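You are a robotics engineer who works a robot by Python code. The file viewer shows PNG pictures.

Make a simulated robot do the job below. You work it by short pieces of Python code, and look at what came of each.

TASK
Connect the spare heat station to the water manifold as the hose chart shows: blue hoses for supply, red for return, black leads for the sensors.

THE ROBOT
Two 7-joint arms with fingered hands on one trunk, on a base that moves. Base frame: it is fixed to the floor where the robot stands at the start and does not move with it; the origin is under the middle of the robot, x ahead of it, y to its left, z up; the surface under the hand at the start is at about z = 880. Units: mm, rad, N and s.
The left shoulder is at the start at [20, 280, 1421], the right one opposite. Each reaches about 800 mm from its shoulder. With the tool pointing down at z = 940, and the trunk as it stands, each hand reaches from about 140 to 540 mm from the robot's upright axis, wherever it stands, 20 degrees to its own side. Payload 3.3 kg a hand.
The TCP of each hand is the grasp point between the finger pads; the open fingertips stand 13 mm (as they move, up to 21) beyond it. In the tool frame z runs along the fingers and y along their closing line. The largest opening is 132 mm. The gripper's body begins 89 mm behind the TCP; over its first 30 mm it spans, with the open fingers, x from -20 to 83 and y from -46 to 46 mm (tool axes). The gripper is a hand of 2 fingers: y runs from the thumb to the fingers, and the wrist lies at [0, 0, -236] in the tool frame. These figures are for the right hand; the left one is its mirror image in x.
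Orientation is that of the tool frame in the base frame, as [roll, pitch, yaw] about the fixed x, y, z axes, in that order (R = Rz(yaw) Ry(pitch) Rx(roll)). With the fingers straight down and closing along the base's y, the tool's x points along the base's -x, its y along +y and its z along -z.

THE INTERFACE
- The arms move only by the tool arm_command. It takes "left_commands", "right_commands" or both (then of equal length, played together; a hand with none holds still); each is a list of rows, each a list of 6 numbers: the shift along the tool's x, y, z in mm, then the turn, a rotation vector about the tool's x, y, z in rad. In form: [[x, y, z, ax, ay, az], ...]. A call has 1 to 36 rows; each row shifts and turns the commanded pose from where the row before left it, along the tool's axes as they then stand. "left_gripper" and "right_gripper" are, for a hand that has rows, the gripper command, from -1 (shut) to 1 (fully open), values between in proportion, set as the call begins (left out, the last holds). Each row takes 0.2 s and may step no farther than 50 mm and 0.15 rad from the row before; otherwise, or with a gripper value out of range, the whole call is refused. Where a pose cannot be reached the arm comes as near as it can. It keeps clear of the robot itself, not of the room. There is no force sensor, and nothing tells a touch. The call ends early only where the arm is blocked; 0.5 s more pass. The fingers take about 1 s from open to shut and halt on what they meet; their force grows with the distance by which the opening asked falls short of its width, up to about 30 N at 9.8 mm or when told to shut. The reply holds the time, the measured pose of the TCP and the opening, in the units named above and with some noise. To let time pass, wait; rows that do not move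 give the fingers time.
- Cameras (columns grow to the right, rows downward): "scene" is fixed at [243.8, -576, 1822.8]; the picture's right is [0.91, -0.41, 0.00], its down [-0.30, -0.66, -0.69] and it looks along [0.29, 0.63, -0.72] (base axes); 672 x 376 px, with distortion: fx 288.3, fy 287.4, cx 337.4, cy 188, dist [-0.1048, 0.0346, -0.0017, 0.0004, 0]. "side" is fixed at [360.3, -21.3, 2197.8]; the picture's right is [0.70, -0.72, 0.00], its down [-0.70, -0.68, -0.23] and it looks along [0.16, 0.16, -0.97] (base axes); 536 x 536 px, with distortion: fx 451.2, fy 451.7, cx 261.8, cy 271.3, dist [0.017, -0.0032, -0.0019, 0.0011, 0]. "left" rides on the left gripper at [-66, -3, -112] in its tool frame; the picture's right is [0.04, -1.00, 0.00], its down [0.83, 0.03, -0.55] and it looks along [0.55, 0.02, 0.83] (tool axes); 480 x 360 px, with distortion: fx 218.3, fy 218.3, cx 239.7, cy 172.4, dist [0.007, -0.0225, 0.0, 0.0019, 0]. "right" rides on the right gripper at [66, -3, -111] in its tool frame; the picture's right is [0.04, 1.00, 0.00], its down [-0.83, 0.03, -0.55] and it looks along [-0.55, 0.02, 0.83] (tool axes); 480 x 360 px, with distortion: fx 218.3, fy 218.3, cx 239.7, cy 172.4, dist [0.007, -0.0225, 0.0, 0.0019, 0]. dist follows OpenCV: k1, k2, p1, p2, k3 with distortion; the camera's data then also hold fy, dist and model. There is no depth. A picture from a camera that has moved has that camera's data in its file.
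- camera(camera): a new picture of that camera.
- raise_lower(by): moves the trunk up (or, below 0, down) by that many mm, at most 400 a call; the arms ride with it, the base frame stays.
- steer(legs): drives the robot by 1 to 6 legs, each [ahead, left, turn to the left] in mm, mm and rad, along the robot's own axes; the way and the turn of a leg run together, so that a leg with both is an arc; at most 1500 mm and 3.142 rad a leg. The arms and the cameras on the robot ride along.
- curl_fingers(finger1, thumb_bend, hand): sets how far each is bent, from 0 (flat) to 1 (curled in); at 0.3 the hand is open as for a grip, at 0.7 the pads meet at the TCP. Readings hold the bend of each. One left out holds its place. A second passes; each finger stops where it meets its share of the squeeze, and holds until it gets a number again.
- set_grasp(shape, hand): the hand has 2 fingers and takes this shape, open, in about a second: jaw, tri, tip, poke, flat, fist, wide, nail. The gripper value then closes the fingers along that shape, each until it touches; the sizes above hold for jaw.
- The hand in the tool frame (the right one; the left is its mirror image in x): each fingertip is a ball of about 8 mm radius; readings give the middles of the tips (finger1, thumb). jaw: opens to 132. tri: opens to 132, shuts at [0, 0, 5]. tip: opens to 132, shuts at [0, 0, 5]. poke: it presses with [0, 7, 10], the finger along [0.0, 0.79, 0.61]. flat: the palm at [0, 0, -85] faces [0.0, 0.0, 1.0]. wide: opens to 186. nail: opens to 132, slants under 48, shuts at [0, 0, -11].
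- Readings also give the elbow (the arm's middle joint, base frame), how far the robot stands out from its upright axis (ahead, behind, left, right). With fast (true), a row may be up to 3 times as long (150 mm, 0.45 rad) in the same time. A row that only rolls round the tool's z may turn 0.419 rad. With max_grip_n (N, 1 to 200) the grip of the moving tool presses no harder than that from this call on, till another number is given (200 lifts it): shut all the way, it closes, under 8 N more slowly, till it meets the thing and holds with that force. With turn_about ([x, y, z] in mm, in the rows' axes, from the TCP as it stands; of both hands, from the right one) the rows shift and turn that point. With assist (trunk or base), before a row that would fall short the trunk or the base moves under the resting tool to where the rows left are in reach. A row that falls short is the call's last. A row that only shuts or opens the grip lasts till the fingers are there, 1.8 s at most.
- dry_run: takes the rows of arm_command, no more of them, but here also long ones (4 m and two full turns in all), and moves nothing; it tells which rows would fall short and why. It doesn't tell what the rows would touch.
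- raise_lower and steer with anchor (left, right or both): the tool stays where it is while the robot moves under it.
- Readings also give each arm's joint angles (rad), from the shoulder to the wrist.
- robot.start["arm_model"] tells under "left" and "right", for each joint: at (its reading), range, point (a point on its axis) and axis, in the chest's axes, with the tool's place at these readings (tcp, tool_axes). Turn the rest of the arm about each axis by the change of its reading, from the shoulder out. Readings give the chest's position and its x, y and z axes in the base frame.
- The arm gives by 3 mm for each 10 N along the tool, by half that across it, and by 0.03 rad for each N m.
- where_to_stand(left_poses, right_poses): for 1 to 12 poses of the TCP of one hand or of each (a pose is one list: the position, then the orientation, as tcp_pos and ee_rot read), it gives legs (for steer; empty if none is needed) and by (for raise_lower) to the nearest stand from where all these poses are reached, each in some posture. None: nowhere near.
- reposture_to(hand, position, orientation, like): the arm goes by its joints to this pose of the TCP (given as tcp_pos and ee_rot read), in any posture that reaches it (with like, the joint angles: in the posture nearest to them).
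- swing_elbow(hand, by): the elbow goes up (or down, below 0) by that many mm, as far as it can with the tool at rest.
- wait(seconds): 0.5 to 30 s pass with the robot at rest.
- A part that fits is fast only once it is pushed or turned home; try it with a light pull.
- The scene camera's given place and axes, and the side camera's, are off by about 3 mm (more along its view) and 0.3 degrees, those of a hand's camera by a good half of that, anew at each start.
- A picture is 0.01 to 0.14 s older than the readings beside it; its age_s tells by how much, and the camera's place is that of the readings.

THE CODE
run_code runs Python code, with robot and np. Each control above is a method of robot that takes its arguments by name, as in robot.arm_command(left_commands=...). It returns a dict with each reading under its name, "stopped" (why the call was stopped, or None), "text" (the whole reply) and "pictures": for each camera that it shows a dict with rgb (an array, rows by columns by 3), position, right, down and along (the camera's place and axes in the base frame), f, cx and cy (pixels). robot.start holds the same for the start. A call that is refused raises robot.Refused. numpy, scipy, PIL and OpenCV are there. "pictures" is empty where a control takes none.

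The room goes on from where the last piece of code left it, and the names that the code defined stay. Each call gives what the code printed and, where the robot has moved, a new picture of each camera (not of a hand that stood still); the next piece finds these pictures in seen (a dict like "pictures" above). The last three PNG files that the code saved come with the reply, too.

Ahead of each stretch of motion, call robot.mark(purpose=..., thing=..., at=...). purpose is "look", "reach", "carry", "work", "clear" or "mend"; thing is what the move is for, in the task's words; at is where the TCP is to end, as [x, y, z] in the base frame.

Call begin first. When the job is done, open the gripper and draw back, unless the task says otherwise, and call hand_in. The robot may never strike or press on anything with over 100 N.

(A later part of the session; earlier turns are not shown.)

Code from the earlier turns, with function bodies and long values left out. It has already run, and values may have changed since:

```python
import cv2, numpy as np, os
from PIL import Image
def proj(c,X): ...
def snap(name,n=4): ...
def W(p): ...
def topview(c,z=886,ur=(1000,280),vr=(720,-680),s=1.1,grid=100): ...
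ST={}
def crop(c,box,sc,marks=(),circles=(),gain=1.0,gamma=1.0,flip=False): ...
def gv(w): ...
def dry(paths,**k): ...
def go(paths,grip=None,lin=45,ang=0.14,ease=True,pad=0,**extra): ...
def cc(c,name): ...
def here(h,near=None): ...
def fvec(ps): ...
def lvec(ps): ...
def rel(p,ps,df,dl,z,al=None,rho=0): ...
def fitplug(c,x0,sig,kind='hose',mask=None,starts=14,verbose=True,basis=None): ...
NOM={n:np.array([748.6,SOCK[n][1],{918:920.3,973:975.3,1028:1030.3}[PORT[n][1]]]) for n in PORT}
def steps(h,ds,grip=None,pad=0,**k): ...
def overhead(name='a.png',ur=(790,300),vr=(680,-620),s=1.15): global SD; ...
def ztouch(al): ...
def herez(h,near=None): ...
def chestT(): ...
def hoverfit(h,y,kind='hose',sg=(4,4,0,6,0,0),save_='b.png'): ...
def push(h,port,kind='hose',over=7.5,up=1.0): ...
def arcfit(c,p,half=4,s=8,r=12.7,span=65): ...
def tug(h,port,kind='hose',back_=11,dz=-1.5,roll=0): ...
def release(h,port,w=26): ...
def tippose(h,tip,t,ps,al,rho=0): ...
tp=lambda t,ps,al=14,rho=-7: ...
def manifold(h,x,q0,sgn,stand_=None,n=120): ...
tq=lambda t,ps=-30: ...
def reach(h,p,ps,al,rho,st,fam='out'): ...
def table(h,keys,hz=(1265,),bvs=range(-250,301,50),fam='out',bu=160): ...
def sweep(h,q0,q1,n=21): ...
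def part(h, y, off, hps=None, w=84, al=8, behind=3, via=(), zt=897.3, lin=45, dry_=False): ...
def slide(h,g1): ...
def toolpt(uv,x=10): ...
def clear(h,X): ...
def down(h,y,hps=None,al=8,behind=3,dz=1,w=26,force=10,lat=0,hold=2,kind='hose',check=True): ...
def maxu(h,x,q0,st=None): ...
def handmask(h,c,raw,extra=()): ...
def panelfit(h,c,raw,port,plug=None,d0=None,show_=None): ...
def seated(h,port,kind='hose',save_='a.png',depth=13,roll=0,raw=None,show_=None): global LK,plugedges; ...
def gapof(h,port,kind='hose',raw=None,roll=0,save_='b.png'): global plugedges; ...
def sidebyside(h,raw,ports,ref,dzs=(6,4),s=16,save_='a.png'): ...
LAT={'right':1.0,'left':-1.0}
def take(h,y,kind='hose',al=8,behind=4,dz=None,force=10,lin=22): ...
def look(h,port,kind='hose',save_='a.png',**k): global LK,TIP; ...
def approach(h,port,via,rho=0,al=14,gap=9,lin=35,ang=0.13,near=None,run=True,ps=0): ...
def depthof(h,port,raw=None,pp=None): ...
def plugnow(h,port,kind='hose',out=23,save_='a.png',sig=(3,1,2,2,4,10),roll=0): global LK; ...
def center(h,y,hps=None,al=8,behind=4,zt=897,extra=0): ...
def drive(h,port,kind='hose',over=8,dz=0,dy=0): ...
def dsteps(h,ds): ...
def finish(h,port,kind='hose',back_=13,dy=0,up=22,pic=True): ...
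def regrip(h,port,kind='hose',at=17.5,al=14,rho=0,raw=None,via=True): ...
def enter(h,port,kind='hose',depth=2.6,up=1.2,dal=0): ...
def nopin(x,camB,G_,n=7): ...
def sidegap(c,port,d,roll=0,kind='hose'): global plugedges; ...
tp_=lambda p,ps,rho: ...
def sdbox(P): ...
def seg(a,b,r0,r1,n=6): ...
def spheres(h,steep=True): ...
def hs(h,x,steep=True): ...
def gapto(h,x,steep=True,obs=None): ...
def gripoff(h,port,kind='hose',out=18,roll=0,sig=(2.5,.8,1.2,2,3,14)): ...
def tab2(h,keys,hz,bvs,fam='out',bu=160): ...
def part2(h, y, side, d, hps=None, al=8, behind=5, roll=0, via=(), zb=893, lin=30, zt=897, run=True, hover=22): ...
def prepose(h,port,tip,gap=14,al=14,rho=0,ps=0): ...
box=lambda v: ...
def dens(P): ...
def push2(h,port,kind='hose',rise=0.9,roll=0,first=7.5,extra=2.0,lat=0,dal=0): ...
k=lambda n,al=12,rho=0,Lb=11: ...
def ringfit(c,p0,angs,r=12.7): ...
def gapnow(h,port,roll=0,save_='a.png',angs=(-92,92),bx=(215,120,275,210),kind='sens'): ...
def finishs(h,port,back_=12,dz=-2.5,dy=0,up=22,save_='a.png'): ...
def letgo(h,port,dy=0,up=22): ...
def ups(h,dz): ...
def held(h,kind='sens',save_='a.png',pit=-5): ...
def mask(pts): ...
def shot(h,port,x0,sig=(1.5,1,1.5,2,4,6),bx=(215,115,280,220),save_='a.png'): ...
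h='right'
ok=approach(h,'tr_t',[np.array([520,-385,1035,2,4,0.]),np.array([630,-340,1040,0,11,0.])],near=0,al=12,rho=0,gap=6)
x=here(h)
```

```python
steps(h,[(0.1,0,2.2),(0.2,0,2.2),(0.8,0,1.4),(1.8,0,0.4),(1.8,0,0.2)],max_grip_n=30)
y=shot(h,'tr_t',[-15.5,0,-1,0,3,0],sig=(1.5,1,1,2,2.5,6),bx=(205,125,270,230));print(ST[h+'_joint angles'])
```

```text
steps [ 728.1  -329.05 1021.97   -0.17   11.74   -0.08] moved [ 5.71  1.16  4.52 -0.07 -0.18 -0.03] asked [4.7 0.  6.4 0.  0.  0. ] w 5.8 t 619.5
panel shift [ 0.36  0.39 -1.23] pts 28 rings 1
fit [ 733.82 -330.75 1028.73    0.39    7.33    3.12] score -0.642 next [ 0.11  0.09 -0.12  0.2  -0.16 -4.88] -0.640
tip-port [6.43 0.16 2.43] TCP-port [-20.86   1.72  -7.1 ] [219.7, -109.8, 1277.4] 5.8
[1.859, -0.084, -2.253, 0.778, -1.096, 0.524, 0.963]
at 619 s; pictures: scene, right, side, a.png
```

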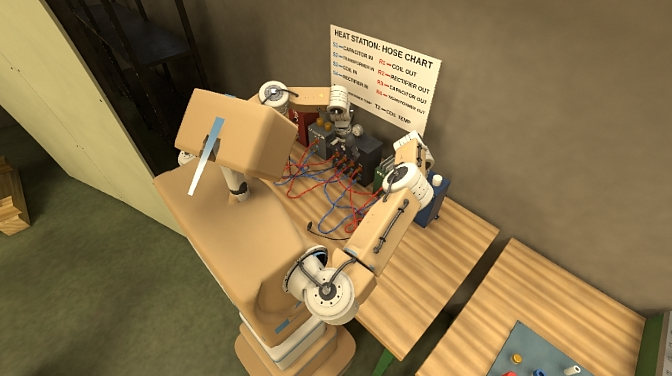

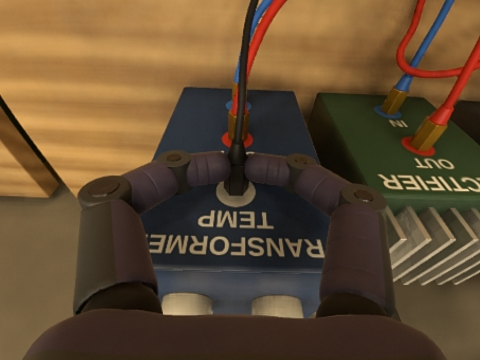

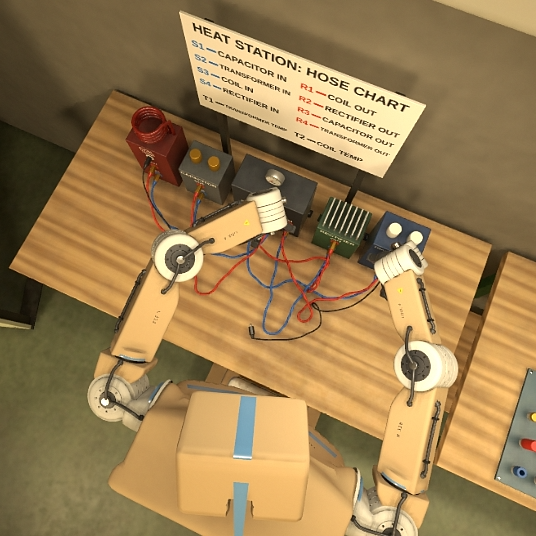

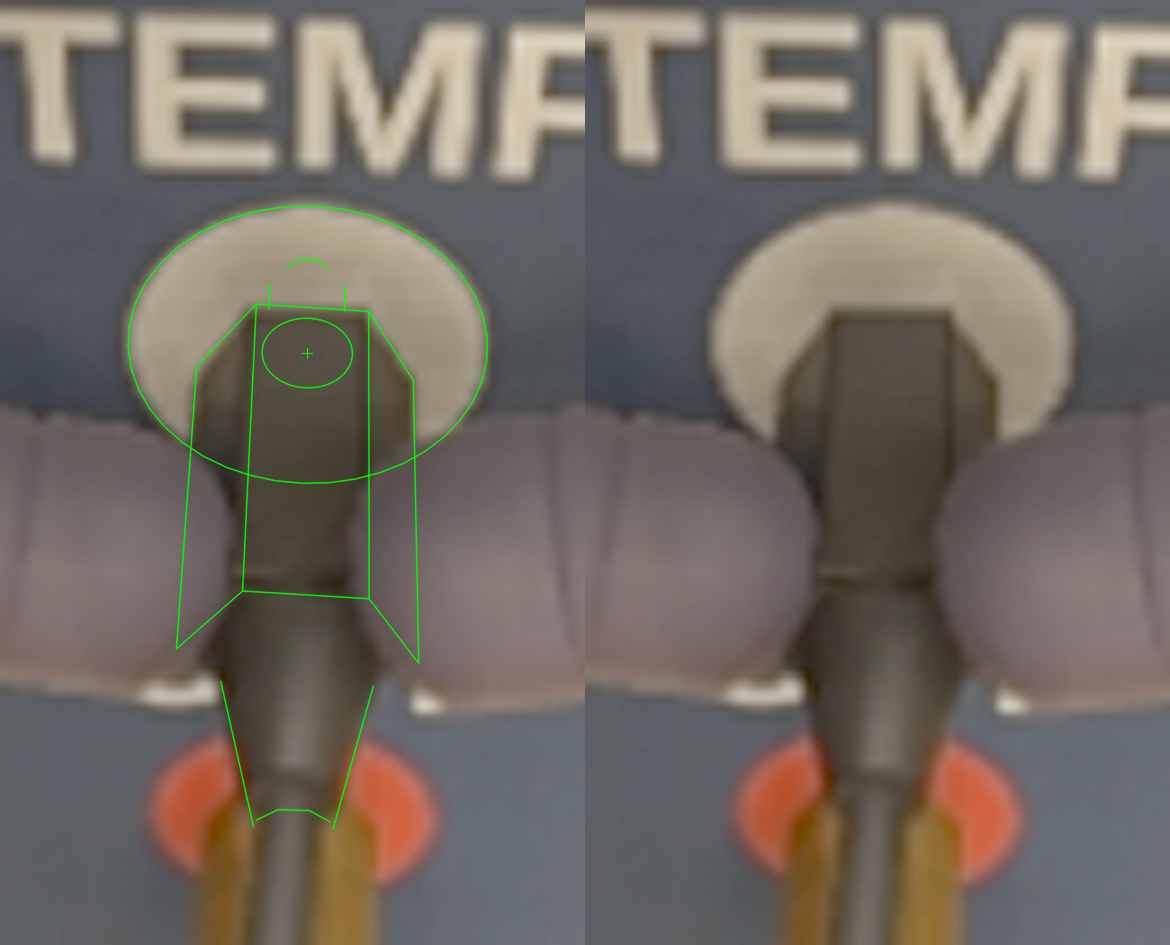

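```python
if dsteps(h,[(7.5,0,0.5)]):
    steps(h,[(2.3,0,0.3),(2.3,0,0.2),(2.2,0,0)],max_grip_n=30)
    pp=gapnow(h,'tr_t',bx=(207,125,267,215));print(ST[h+'_joint angles'])
```

```text
every row is in reach
steps [ 730.4  -329.6  1023.1    -0.31   11.5    -0.02] moved [ 2.3  -0.56  1.13 -0.13 -0.25  0.06] asked [6.8 0.  0.5 0.  0.  0. ] w 5.8 t 620.4
panel shift [-0.65 -0.41 -0.75] pts 23 rings 1
ring [ 0.44 -0.38 -1.64] TCP-port [-18.64   1.93  -5.56]
tr_t gap 0.4 [-0.39  1.3  -4.74]
[216.9, -111.0, 1276.7] 5.8 [[0.2, 10.3, -11.3], [-0.4, -13.2, -11.7]]
[1.841, -0.129, -2.311, 0.686, -1.087, 0.597, 0.941]
at 620 s; pictures: scene, side, a.png
```

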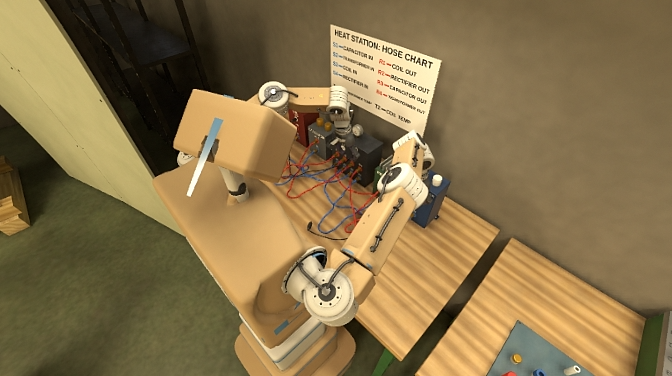

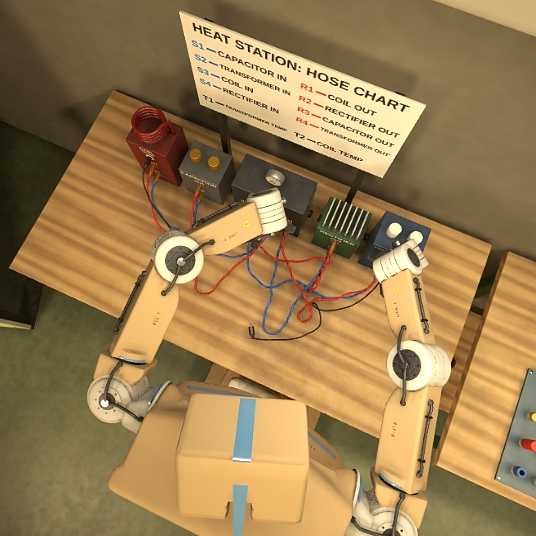

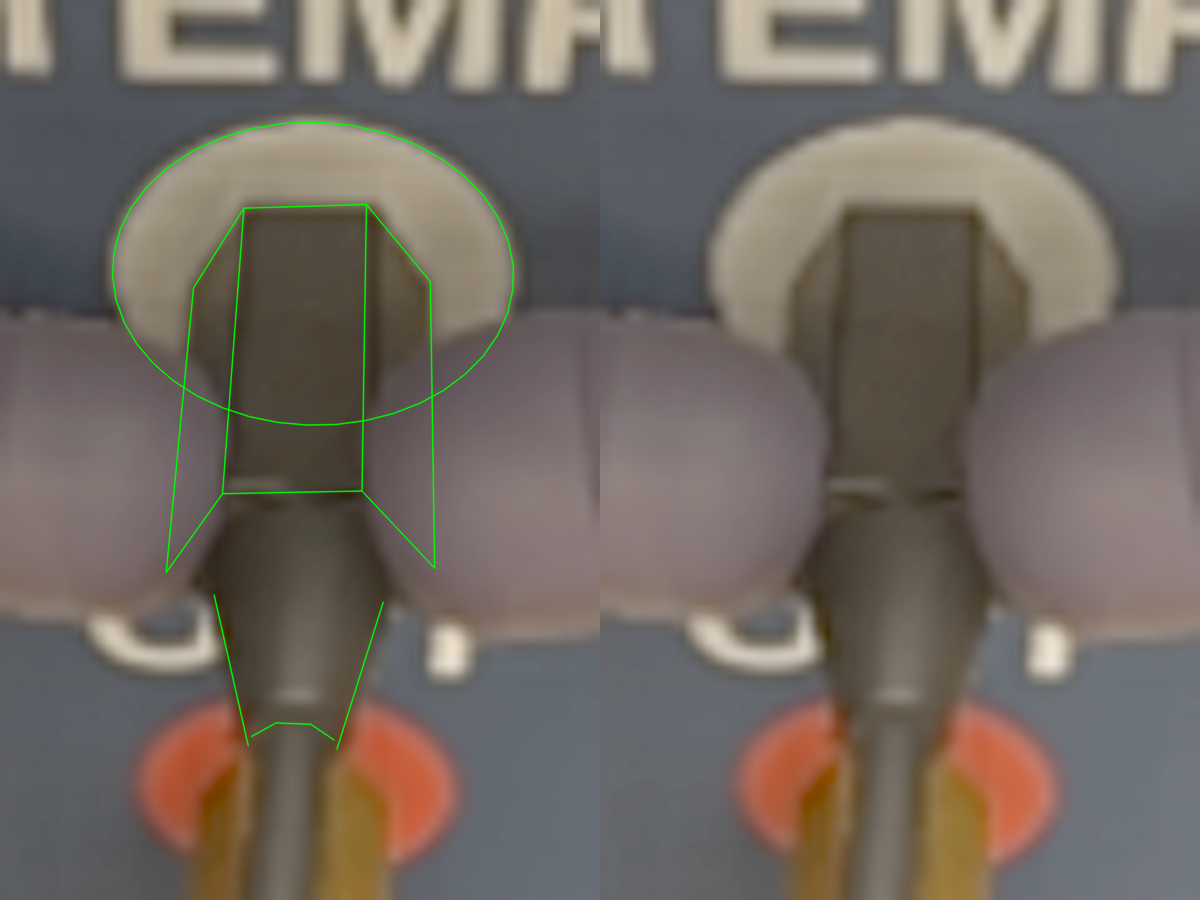

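```python
finishs(h,'tr_t',back_=9.5,dz=-1.5)
```

```text
steps [ 729.14 -330.64 1024.34   -0.1    12.24   -0.04] moved [-1.26 -1.04  1.24  0.21  0.75 -0.02] asked [-9.5  0.  -1.5  0.   0.   0. ] w 8.1 t 621.5
panel shift [ 0.5  -1.41 -0.26] pts 23 rings 1
ring [-0.38 -1.39  0.29] TCP-port [-19.09   1.91  -6.25]
tr_t gap 1.0 [ 0.56  2.3  -4.96]
[223.2, -108.1, 1276.8] 8.1 [[0.2, 10.3, -11.3], [-0.4, -13.2, -11.7]]
at 621 s; pictures: scene, side, b.png
```

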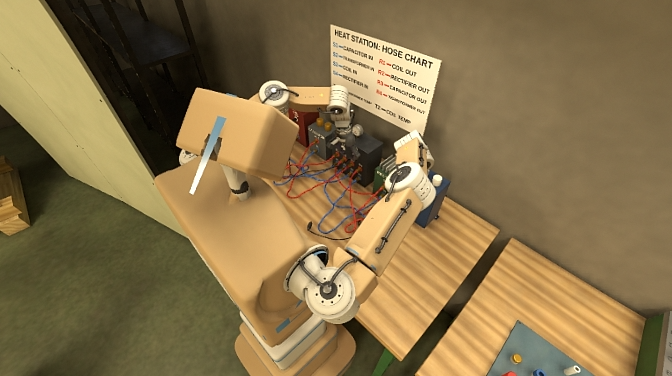

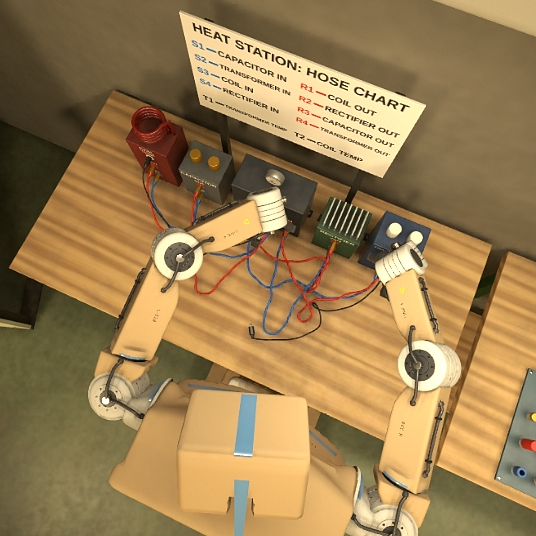

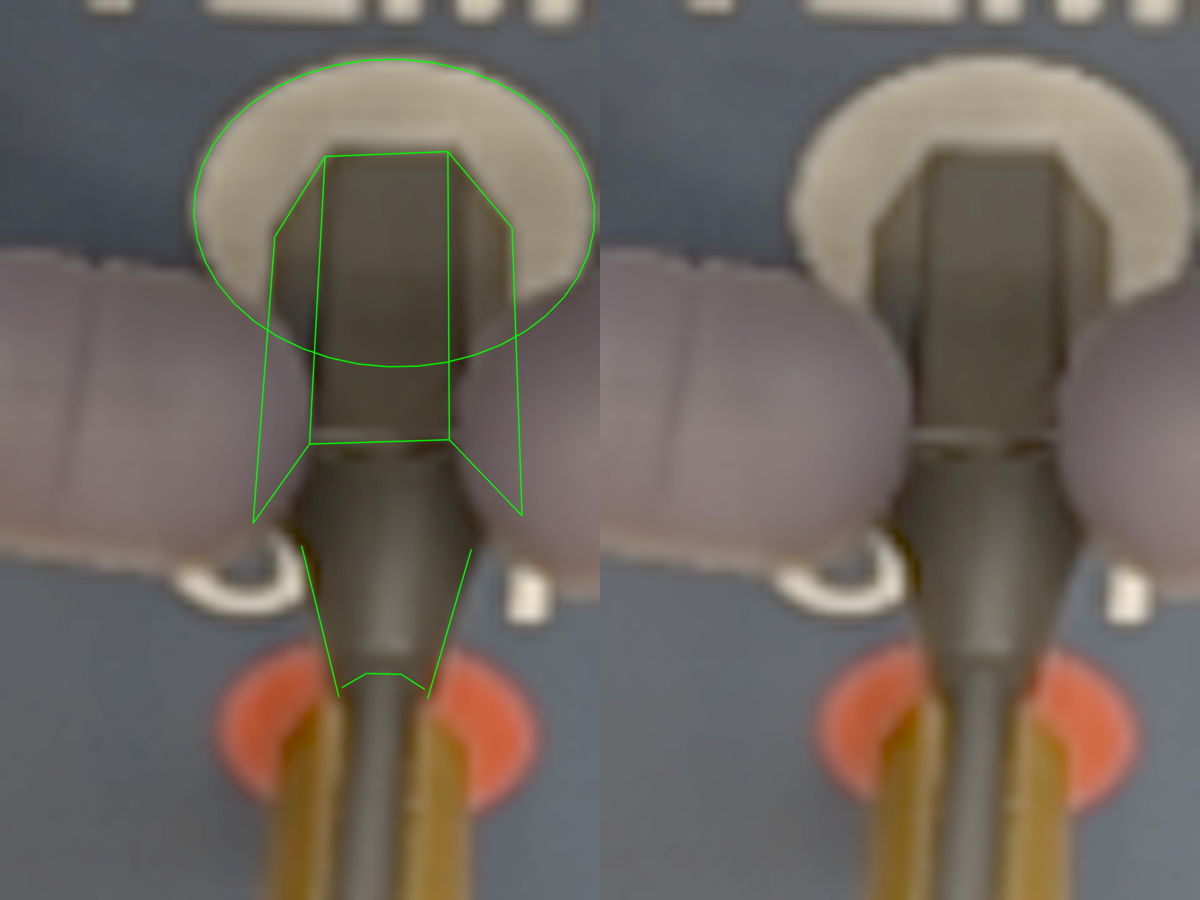

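```python
letgo(h,'tr_t')
overhead('b.png',ur=(790,300),vr=(250,-450),s=1.8)
```

```text
steps [ 699.86 -331.43 1044.6    -0.2    12.15    0.02] moved [-29.28  -0.79  20.26  -0.11  -0.09   0.06] asked [-24.   0.  22.   0.   0.   0.] w 26.2 t 624.3
panel shift [-0.9  -0.59 -1.07] pts 37 rings 2
ring [ 0.11 -0.55 -1.95]
tr_t gap 1.4 [ 0.1   1.22 -2.04]
at 624 s; pictures: scene, right, side, a.png, b.png
```

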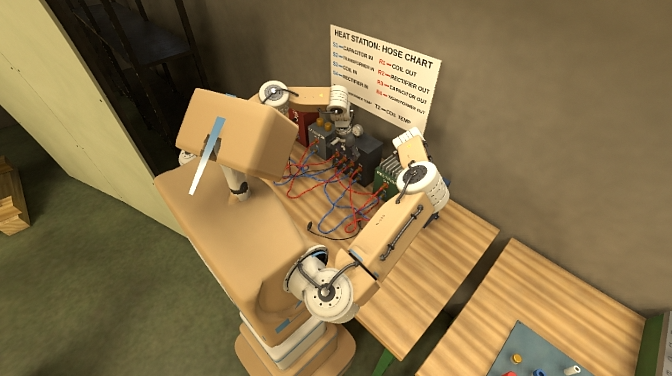

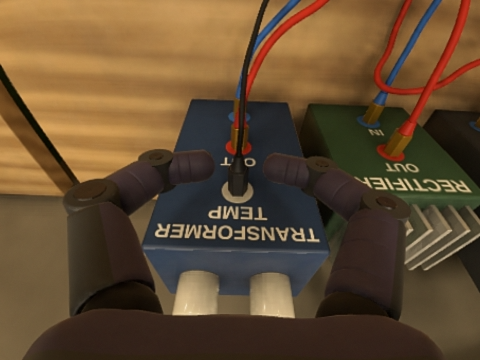

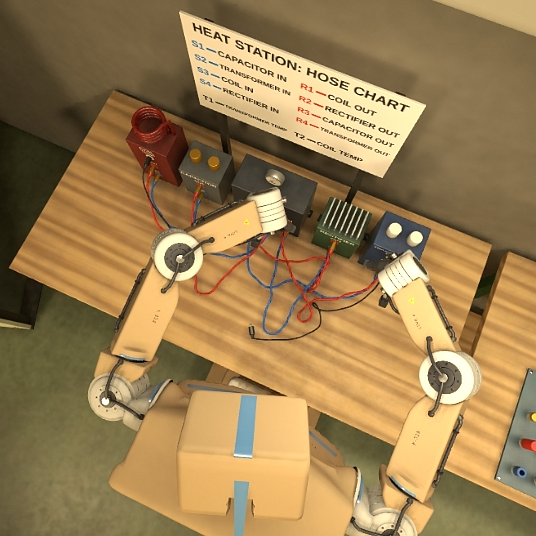

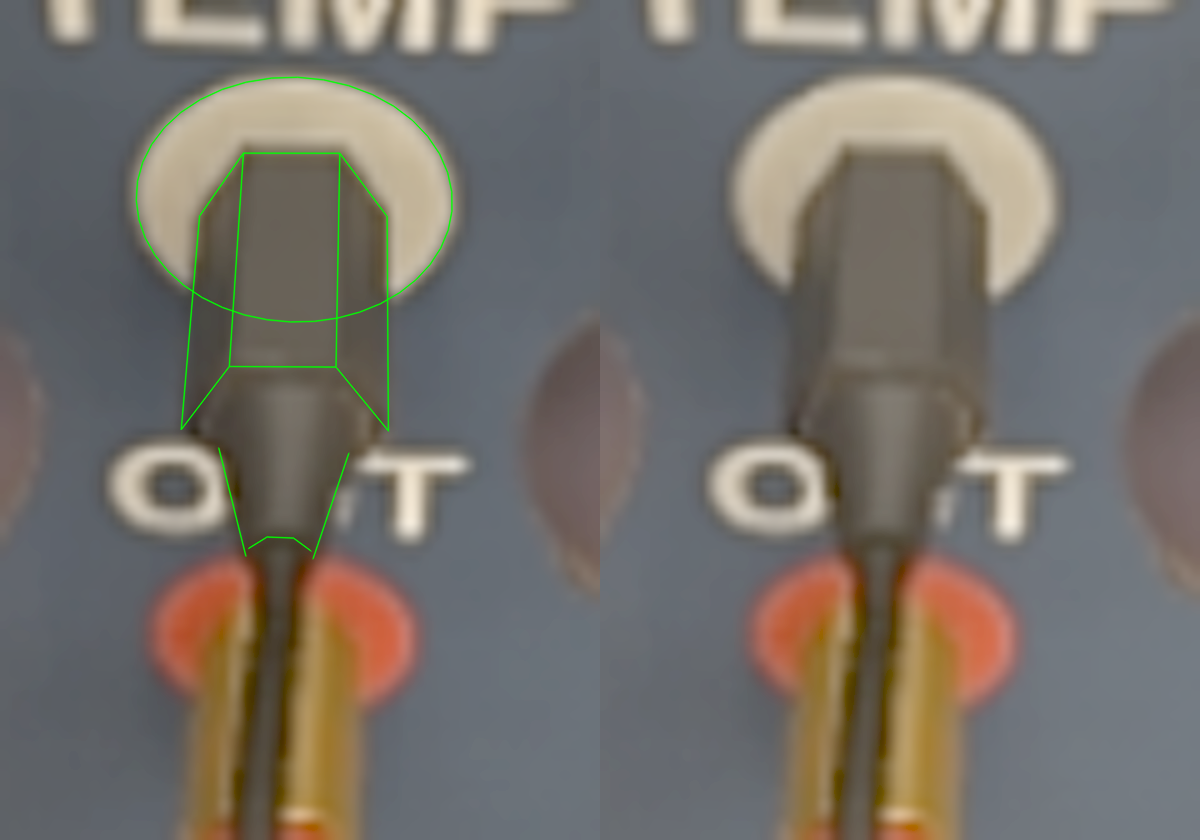

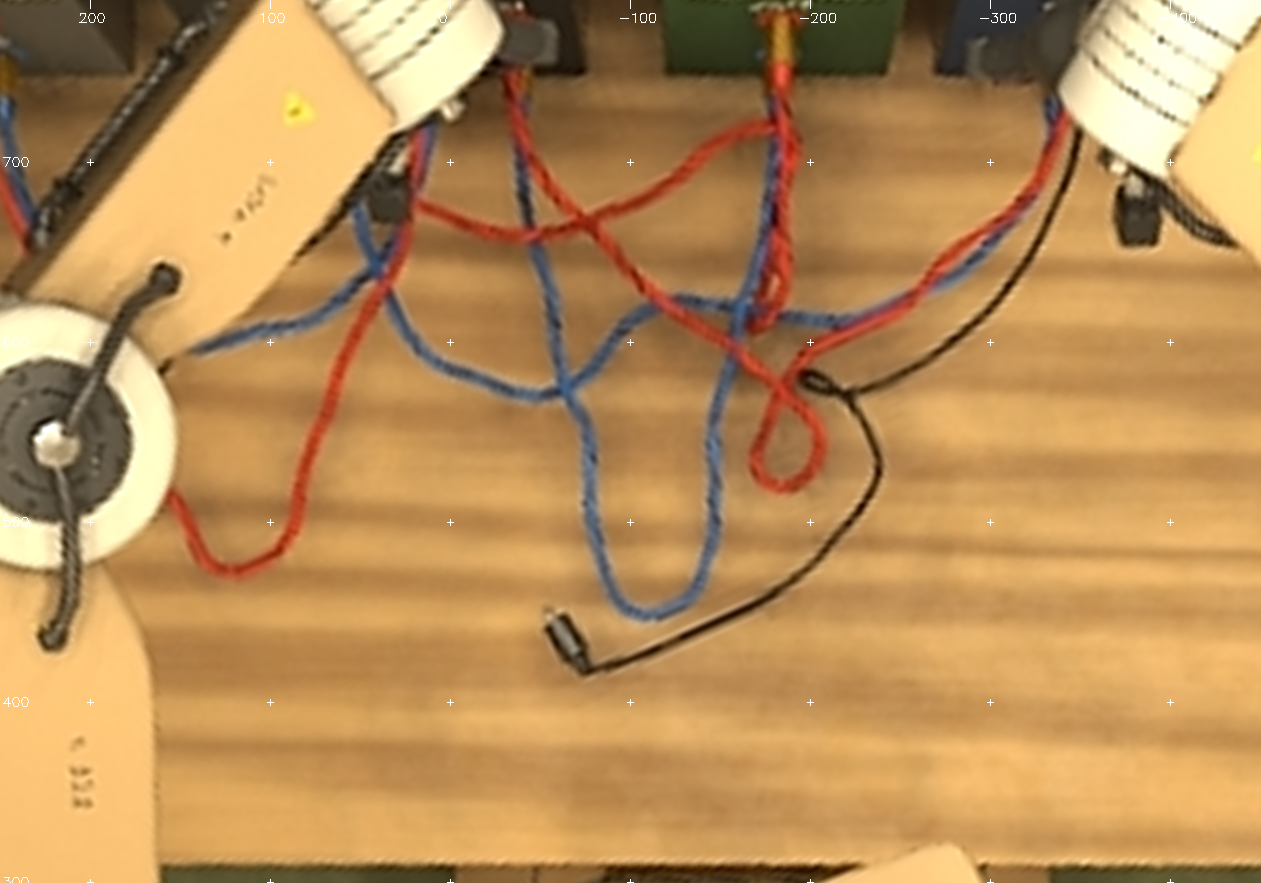

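```python
SD=cc(snap('side',16),'side')
yZ=fitplug(SD,[436,-63,886.8,32,0,0],(4,4,0,8,0,0),'sens')
A=topview(SD,885,(520,370),(10,-190),4.0,grid=50)
sc_=cc(snap('scene',16),'scene');u,v=proj(sc_,W([440,-90,890])).astype(int)
Bq=crop(sc_,(u-30,v-25,u+30,v+25),12,gamma=0.8)
Image.fromarray(np.hstack([A[:600],Bq[:600]])).save('a.png')
```

```text
fit [435.71 -64.27 886.8   33.25   0.     0.  ] score -0.816 next [-0.51  0.01  0.    0.03  0.    0.  ] -0.815
at 624 s; pictures: a.png
```

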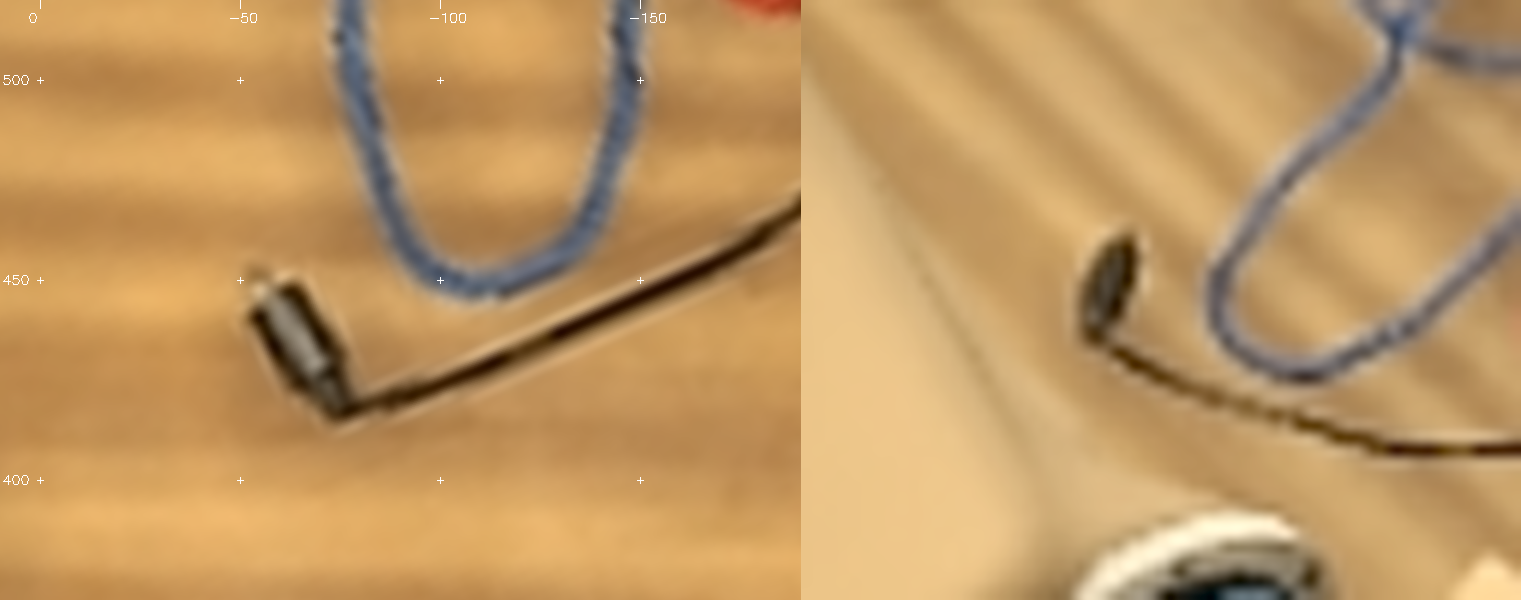

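```python
h='left';THING='black lead T1 - TRANSFORMER TEMP';al=10;a=np.radians(al);side=-1;t=[0,-50.5*side,5.3];hps=yZ[3]
tip=np.r_[yZ[:2],0]+side*19*lvec(hps)-4*fvec(hps);tip[2]=890.5
k0=tippose(h,tip,t,hps,al,-side*4);print(k0)
pL=[herez('left',0),np.array([630,-12,1070,5,10,0.]),np.array([490,-30,1010,24,10,2.]),k0+[4,0,30,0,0,0]]
pR=[herez('right',0),np.array([640,-350,1070,0,10,0.]),np.array([540,-430,1085,0,5,0.])]
r=dry({'left':pL+[k0],'right':pR},lin=35)
if 'every row' in r['text']:
    robot.mark(purpose='reach',thing=THING,at=W(np.r_[yZ[:2],878]).tolist())
    go({'left':pL,'right':pR},grip={'left':gv(84)},lin=35)
    y=hoverfit(h,yZ,'sens',save_='b.png')
    c=cc(snap(h,6),h);Image.fromarray(crop(c,(100,20,380,230),4,gamma=0.8,flip=True)).save('a.png')
```

```text
[414.6  -41.03 899.23  33.25  10.     4.  ]
12 rows: every row is in reach
left fingertips at the last pose, as now bent (base frame): [[421.0, 87.0, 909.0], [387.0, 113.0, 912.0]]
right fingertips at the last pose, as now bent (base frame): [[649.0, -199.0, 1096.0], [664.0, -240.0, 1097.0]]
left 11 rows -> [417.11 -43.92 927.7   33.11  10.11   3.76] err [-1.48 -2.89 -1.53 -0.14  0.11 -0.24] w 83.2 q [ 1.83 -0.07 -2.06  2.22 -1.21 -0.09  2.8 ]
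right 11 rows -> [ 544.93 -432.3  1086.1     0.05    4.98    0.09] err [ 4.93 -2.3   1.1   0.05 -0.02  0.09] w 26.2 q [ 2.27  0.57 -2.08  1.99 -1.22  0.38  1.36]
fit [435.55 -62.8  886.8   33.22   0.     0.  ] score -0.742 next [ 0.01 -0.01  0.   -0.    0.    0.  ] -0.742
at 628 s; pictures: scene, right, left, side, b.png, a.png
```

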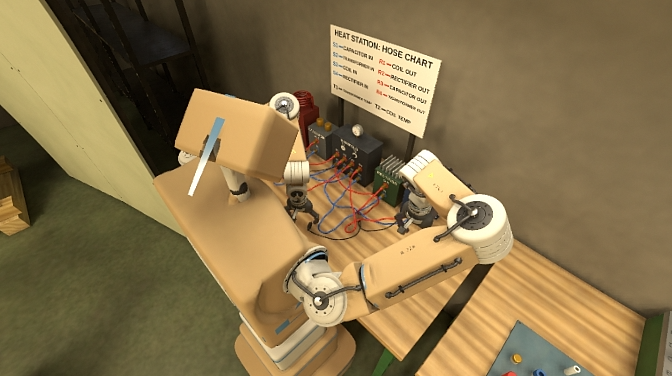

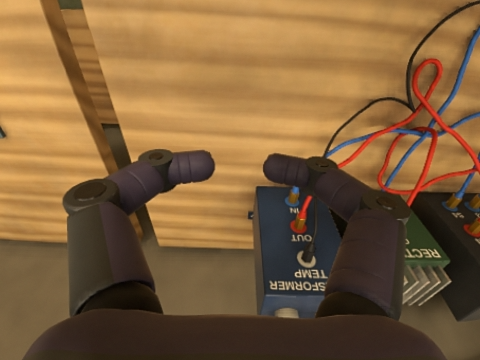

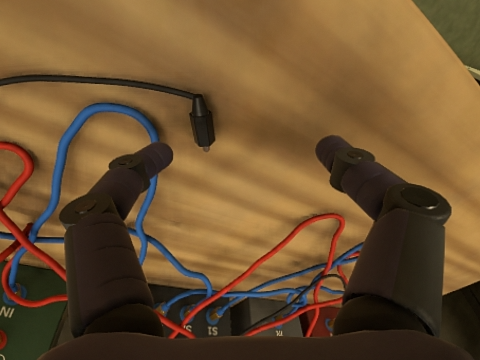

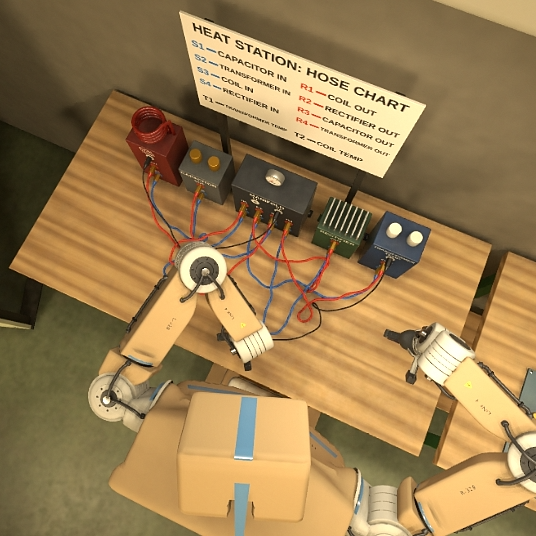

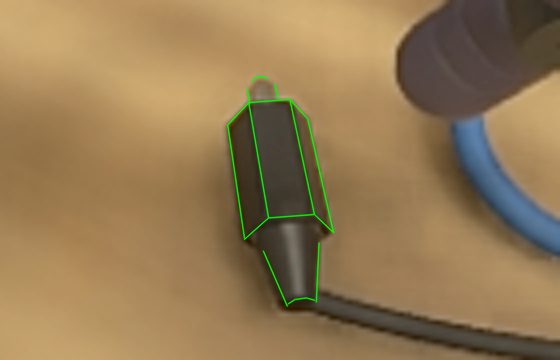

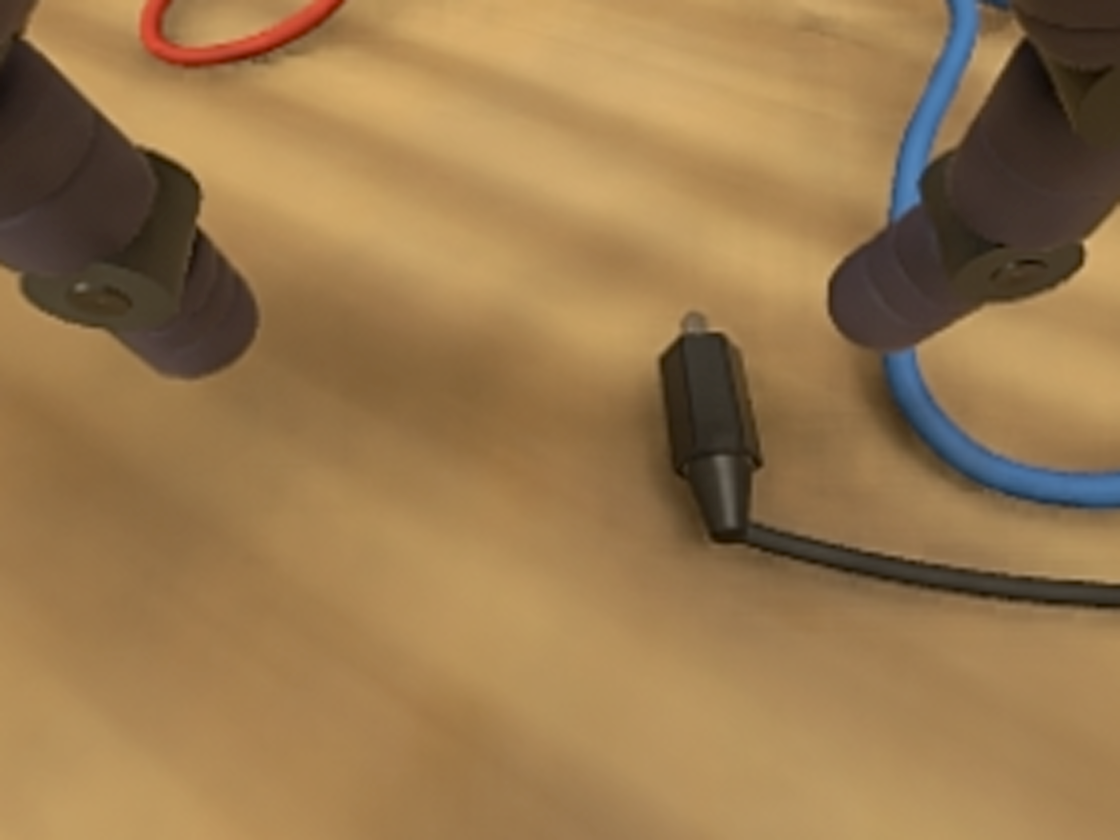

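```python
hps=y[3]
tip=np.r_[y[:2],0]+side*19*lvec(hps)-4*fvec(hps);tip[2]=890.5
k0=tippose(h,tip,t,hps,al,-side*4);k1=rel(y[:2],hps,-5*np.sin(a)-4,LAT[h]-3,895.5,al)
g=rel(y[:2],hps,12*np.sin(a)-5.5,LAT[h],ztouch(al)-1.3,al)
r=dry({h:[herez(h,hps),k0,k1,g]},lin=14)
if 'every row' in r['text']:
    go({h:[herez(h,hps),k0]},lin=20);go({h:[herez(h,hps),k1]},lin=14)
    y=hoverfit(h,y,'sens',save_='b.png')
```

```text
7 rows: every row is in reach
left fingertips at the last pose, as now bent (base frame): [[472.0, 59.0, 872.0], [391.0, 118.0, 872.0]]
left 2 rows -> [413.37 -39.89 899.5   33.5    9.99   4.04] err [-1.07 -0.33  0.27  0.28 -0.01  0.04] w 83.2 q [ 1.75 -0.09 -2.12  2.17 -1.2  -0.16  2.78]
left 4 rows -> [432.54 -71.29 896.4   33.1   10.08   0.15] err [-1.12 -2.47  0.9  -0.12  0.08  0.15] w 82.2 q [ 1.73 -0.1  -2.11  2.09 -1.18 -0.2   2.72]
fit [436.36 -63.5  886.8   32.86   0.     0.  ] score -0.710 next [ 0.01 -0.    0.   -0.05  0.    0.  ] -0.710
at 630 s; pictures: scene, left, side, b.png
```

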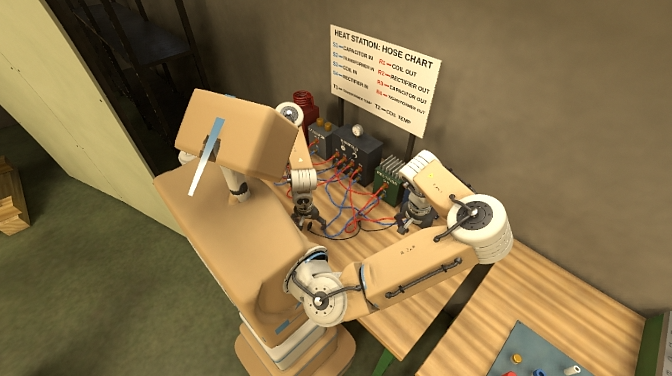

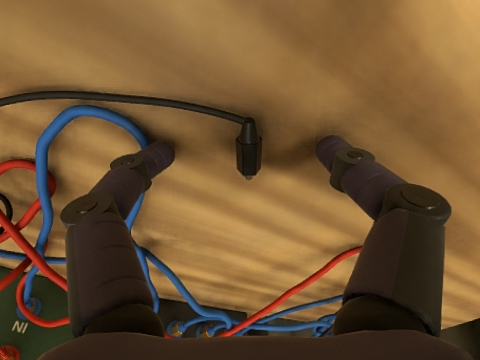

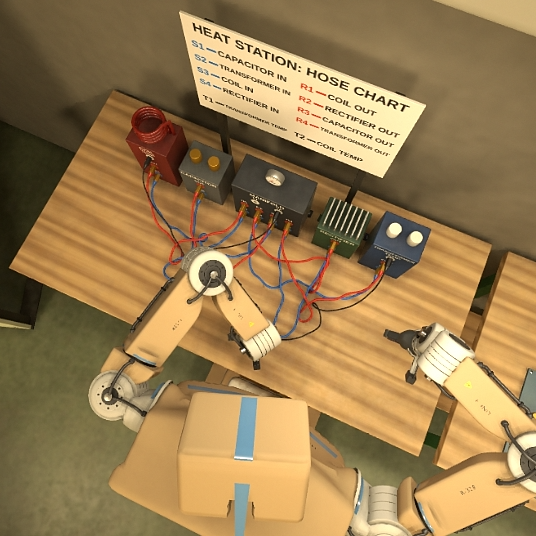

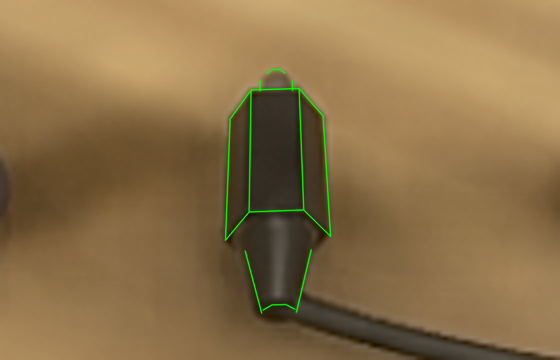

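```python
down(h,y,al=10,behind=5.5,dz=-1.6,lat=LAT[h],kind='sens',check=False)
Image.fromarray(snap(h,3)['rgb']).resize((960,720)).save('b.png')
robot.mark(purpose='carry',thing=THING,at=W(NOM['T1']-[20,0,0]).tolist())
steps(h,[(0,0,z) for z in(1,1,2,8,12)],max_grip_n=30)
TIP=held(h,save_='a.png')
```

```text
down [435.66 -66.27 876.08  33.01  10.14   0.01] err [ 1.62 -0.08  0.4   0.15  0.14  0.01] [[0.3, 19.9, -12.5], [-0.2, -21.0, -12.7]]
shut w 17.5 [[0.4, 14.2, -14.1], [-0.7, -16.2, -14.3]] t 632.3
steps [435.29 -67.41 898.7   33.05   9.96   0.02] moved [-0.61 -0.9  22.95 -0.05 -0.16  0.11] asked [ 0.  0. 24.  0.  0.  0.] w 8.6 t 633.7
fit [435.24 -66.73 906.17  35.01   4.33   5.46] score -0.746 next [ 0.07  0.04 -0.09 -0.01  0.03 -0.07] -0.746
 in hand (fwd,left,up) [1.62 0.6  7.3 ] yaw/pitch/roll [ 1.96 -5.63  5.78] tip [23.25  1.34  5.17]
[[0.2, 12.3, -11.3], [-0.5, -12.1, -12.2]] 8.6
at 634 s; pictures: scene, left, side, b.png, a.png
```

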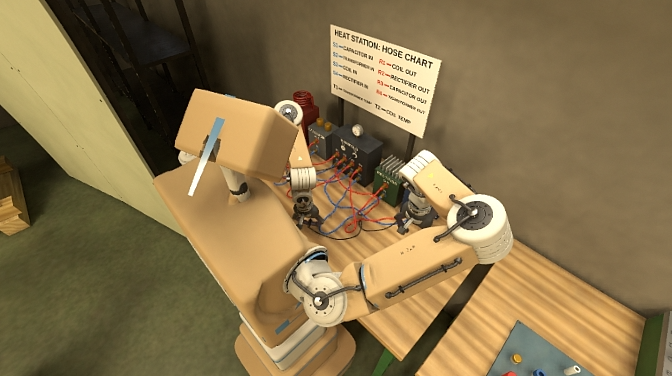

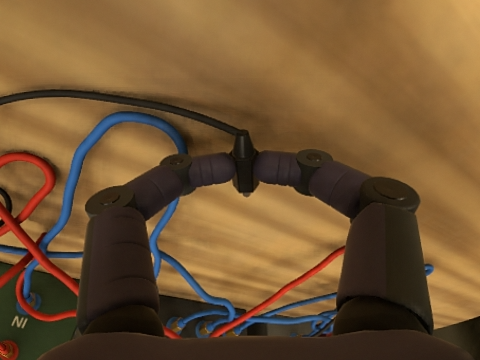

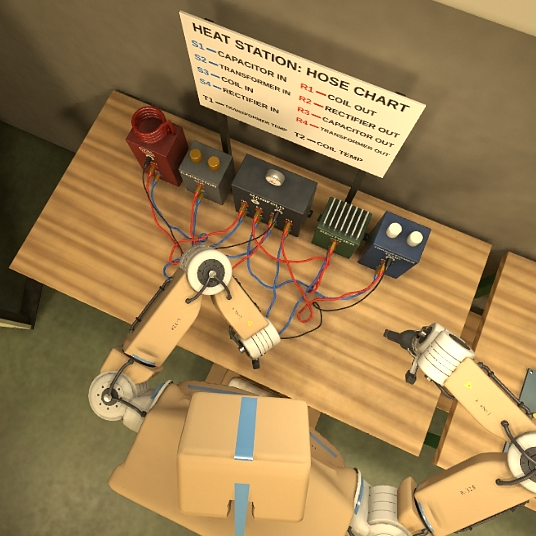

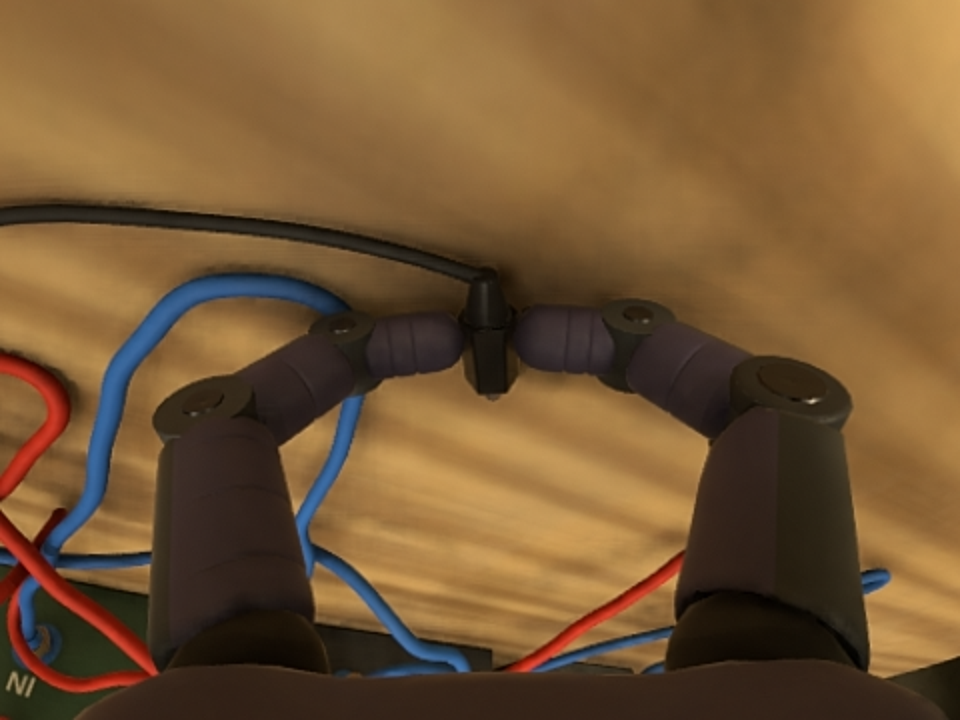

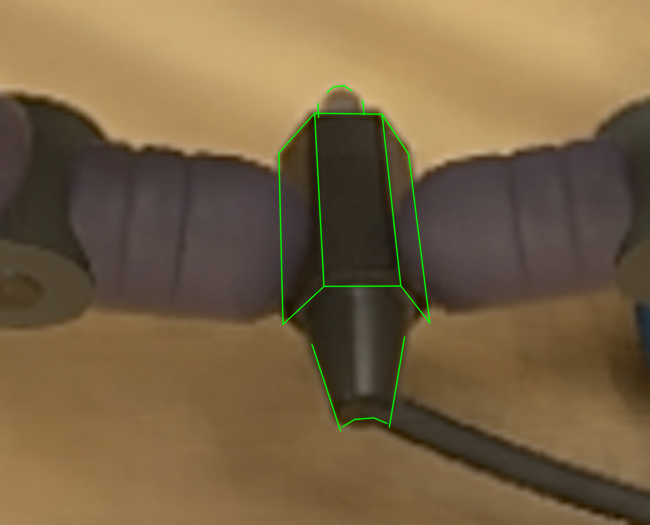

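```python
ok=approach(h,'T1',[np.array([475,-45,995,22,10,0.]),np.array([580,20,1068,6,11,0.]),np.array([655,56,1052,0,11,0.])],near=33,al=11,rho=0,gap=5)
if ok: d=look(h,'T1','sens');print(ST[h+'_grip_width'])
```

```text
13 rows; clearance 19; every row is in reach
left 13 rows -> [ 721.39   61.85 1018.8    -0.2    11.      0.09] err [-0.63 -0.5   0.82 -0.2   0.    0.09] w 6.4 q [ 1.91  0.21 -2.23  1.04 -1.07  0.42  0.89]
fit [ 723.88   61.97 1027.45    1.12    9.95   -0.16] score -0.628 next [ 0.21 -0.05 -0.29 -0.23  0.03  0.53] -0.627
 in hand (fwd,left,up) [1.32 0.03 7.7 ] yaw/pitch/roll [ 1.47 -1.17  0.14] tip [23.06  0.59  7.26]
panel shift [ 3.79  1.19 -1.47] pts 138 rings 7
tip->port [ 7.1   1.45 -2.38] plug yaw/pitch [1.12 9.95]
6.4
at 637 s; pictures: scene, left, side, a.png
```

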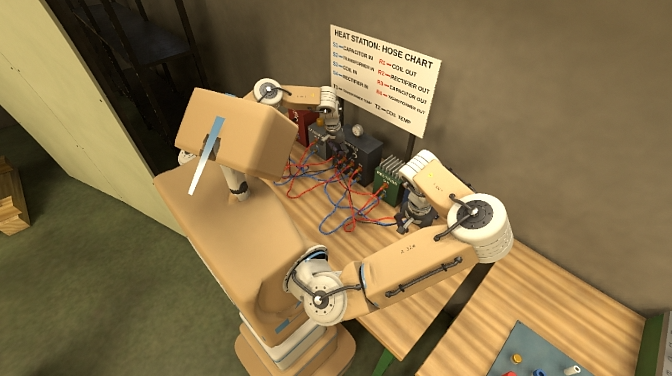

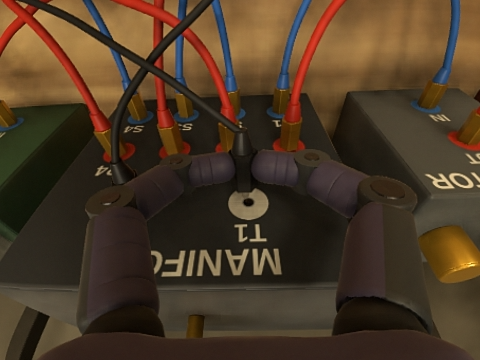

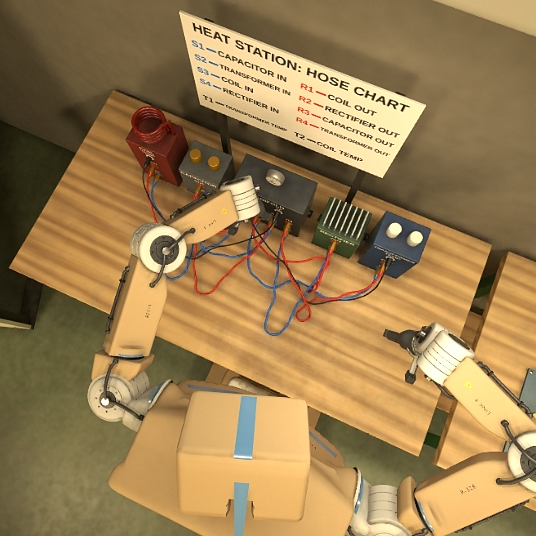

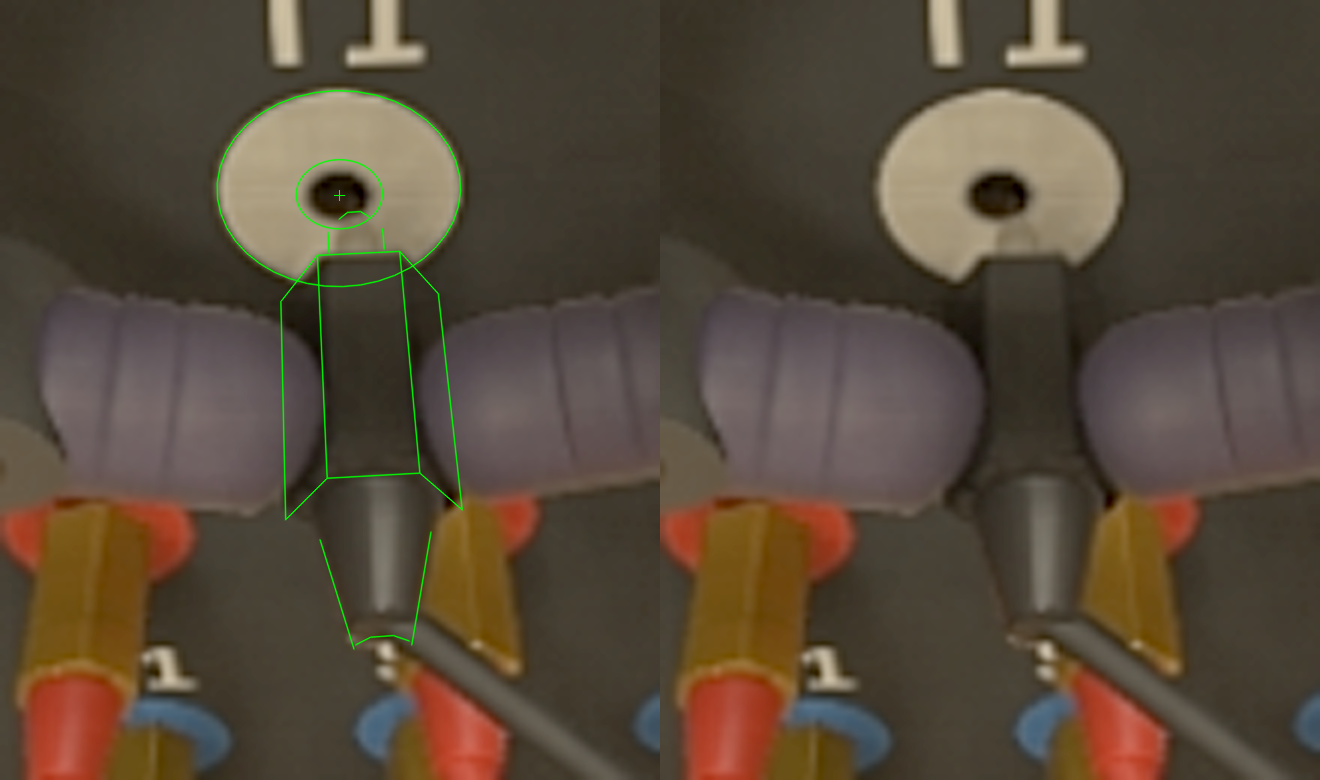

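```python
x=here(h)
if dsteps(h,[(8.5,1.5,-1.2),(4,0,5),(10,0,1)]):
    robot.mark(purpose='work',thing='push the plug into T1',at=W(x[:3]+[16,1.5,3]).tolist())
    steps(h,[(3.6,1.45,-1.2),(2.6,0.15,0),(2.3,0,0.4)],max_grip_n=30)
    y=shot(h,'T1',[-19.5,0,-3.3,0,9,0])
```

```text
every row is in reach
steps [ 729.47   64.51 1017.41   -0.39   11.17   -0.02] moved [ 5.41  2.58 -2.23 -0.02  0.05 -0.02] asked [ 8.5  1.6 -0.8  0.   0.   0. ] w 6.7 t 638.0
panel shift [ 2.75  1.33 -2.39] pts 152 rings 7
fit [ 731.23   64.19 1024.28    1.03   14.35    2.7 ] score -0.676 next [ 0.38 -0.19  0.04  0.73 -1.89 -1.29] -0.670
tip-port [0.94 0.58 1.76] TCP-port [-21.88   0.53 -10.5 ] [220.2, -110.4, 1278.0] 6.7
at 638 s; pictures: scene, left, side, a.png
```

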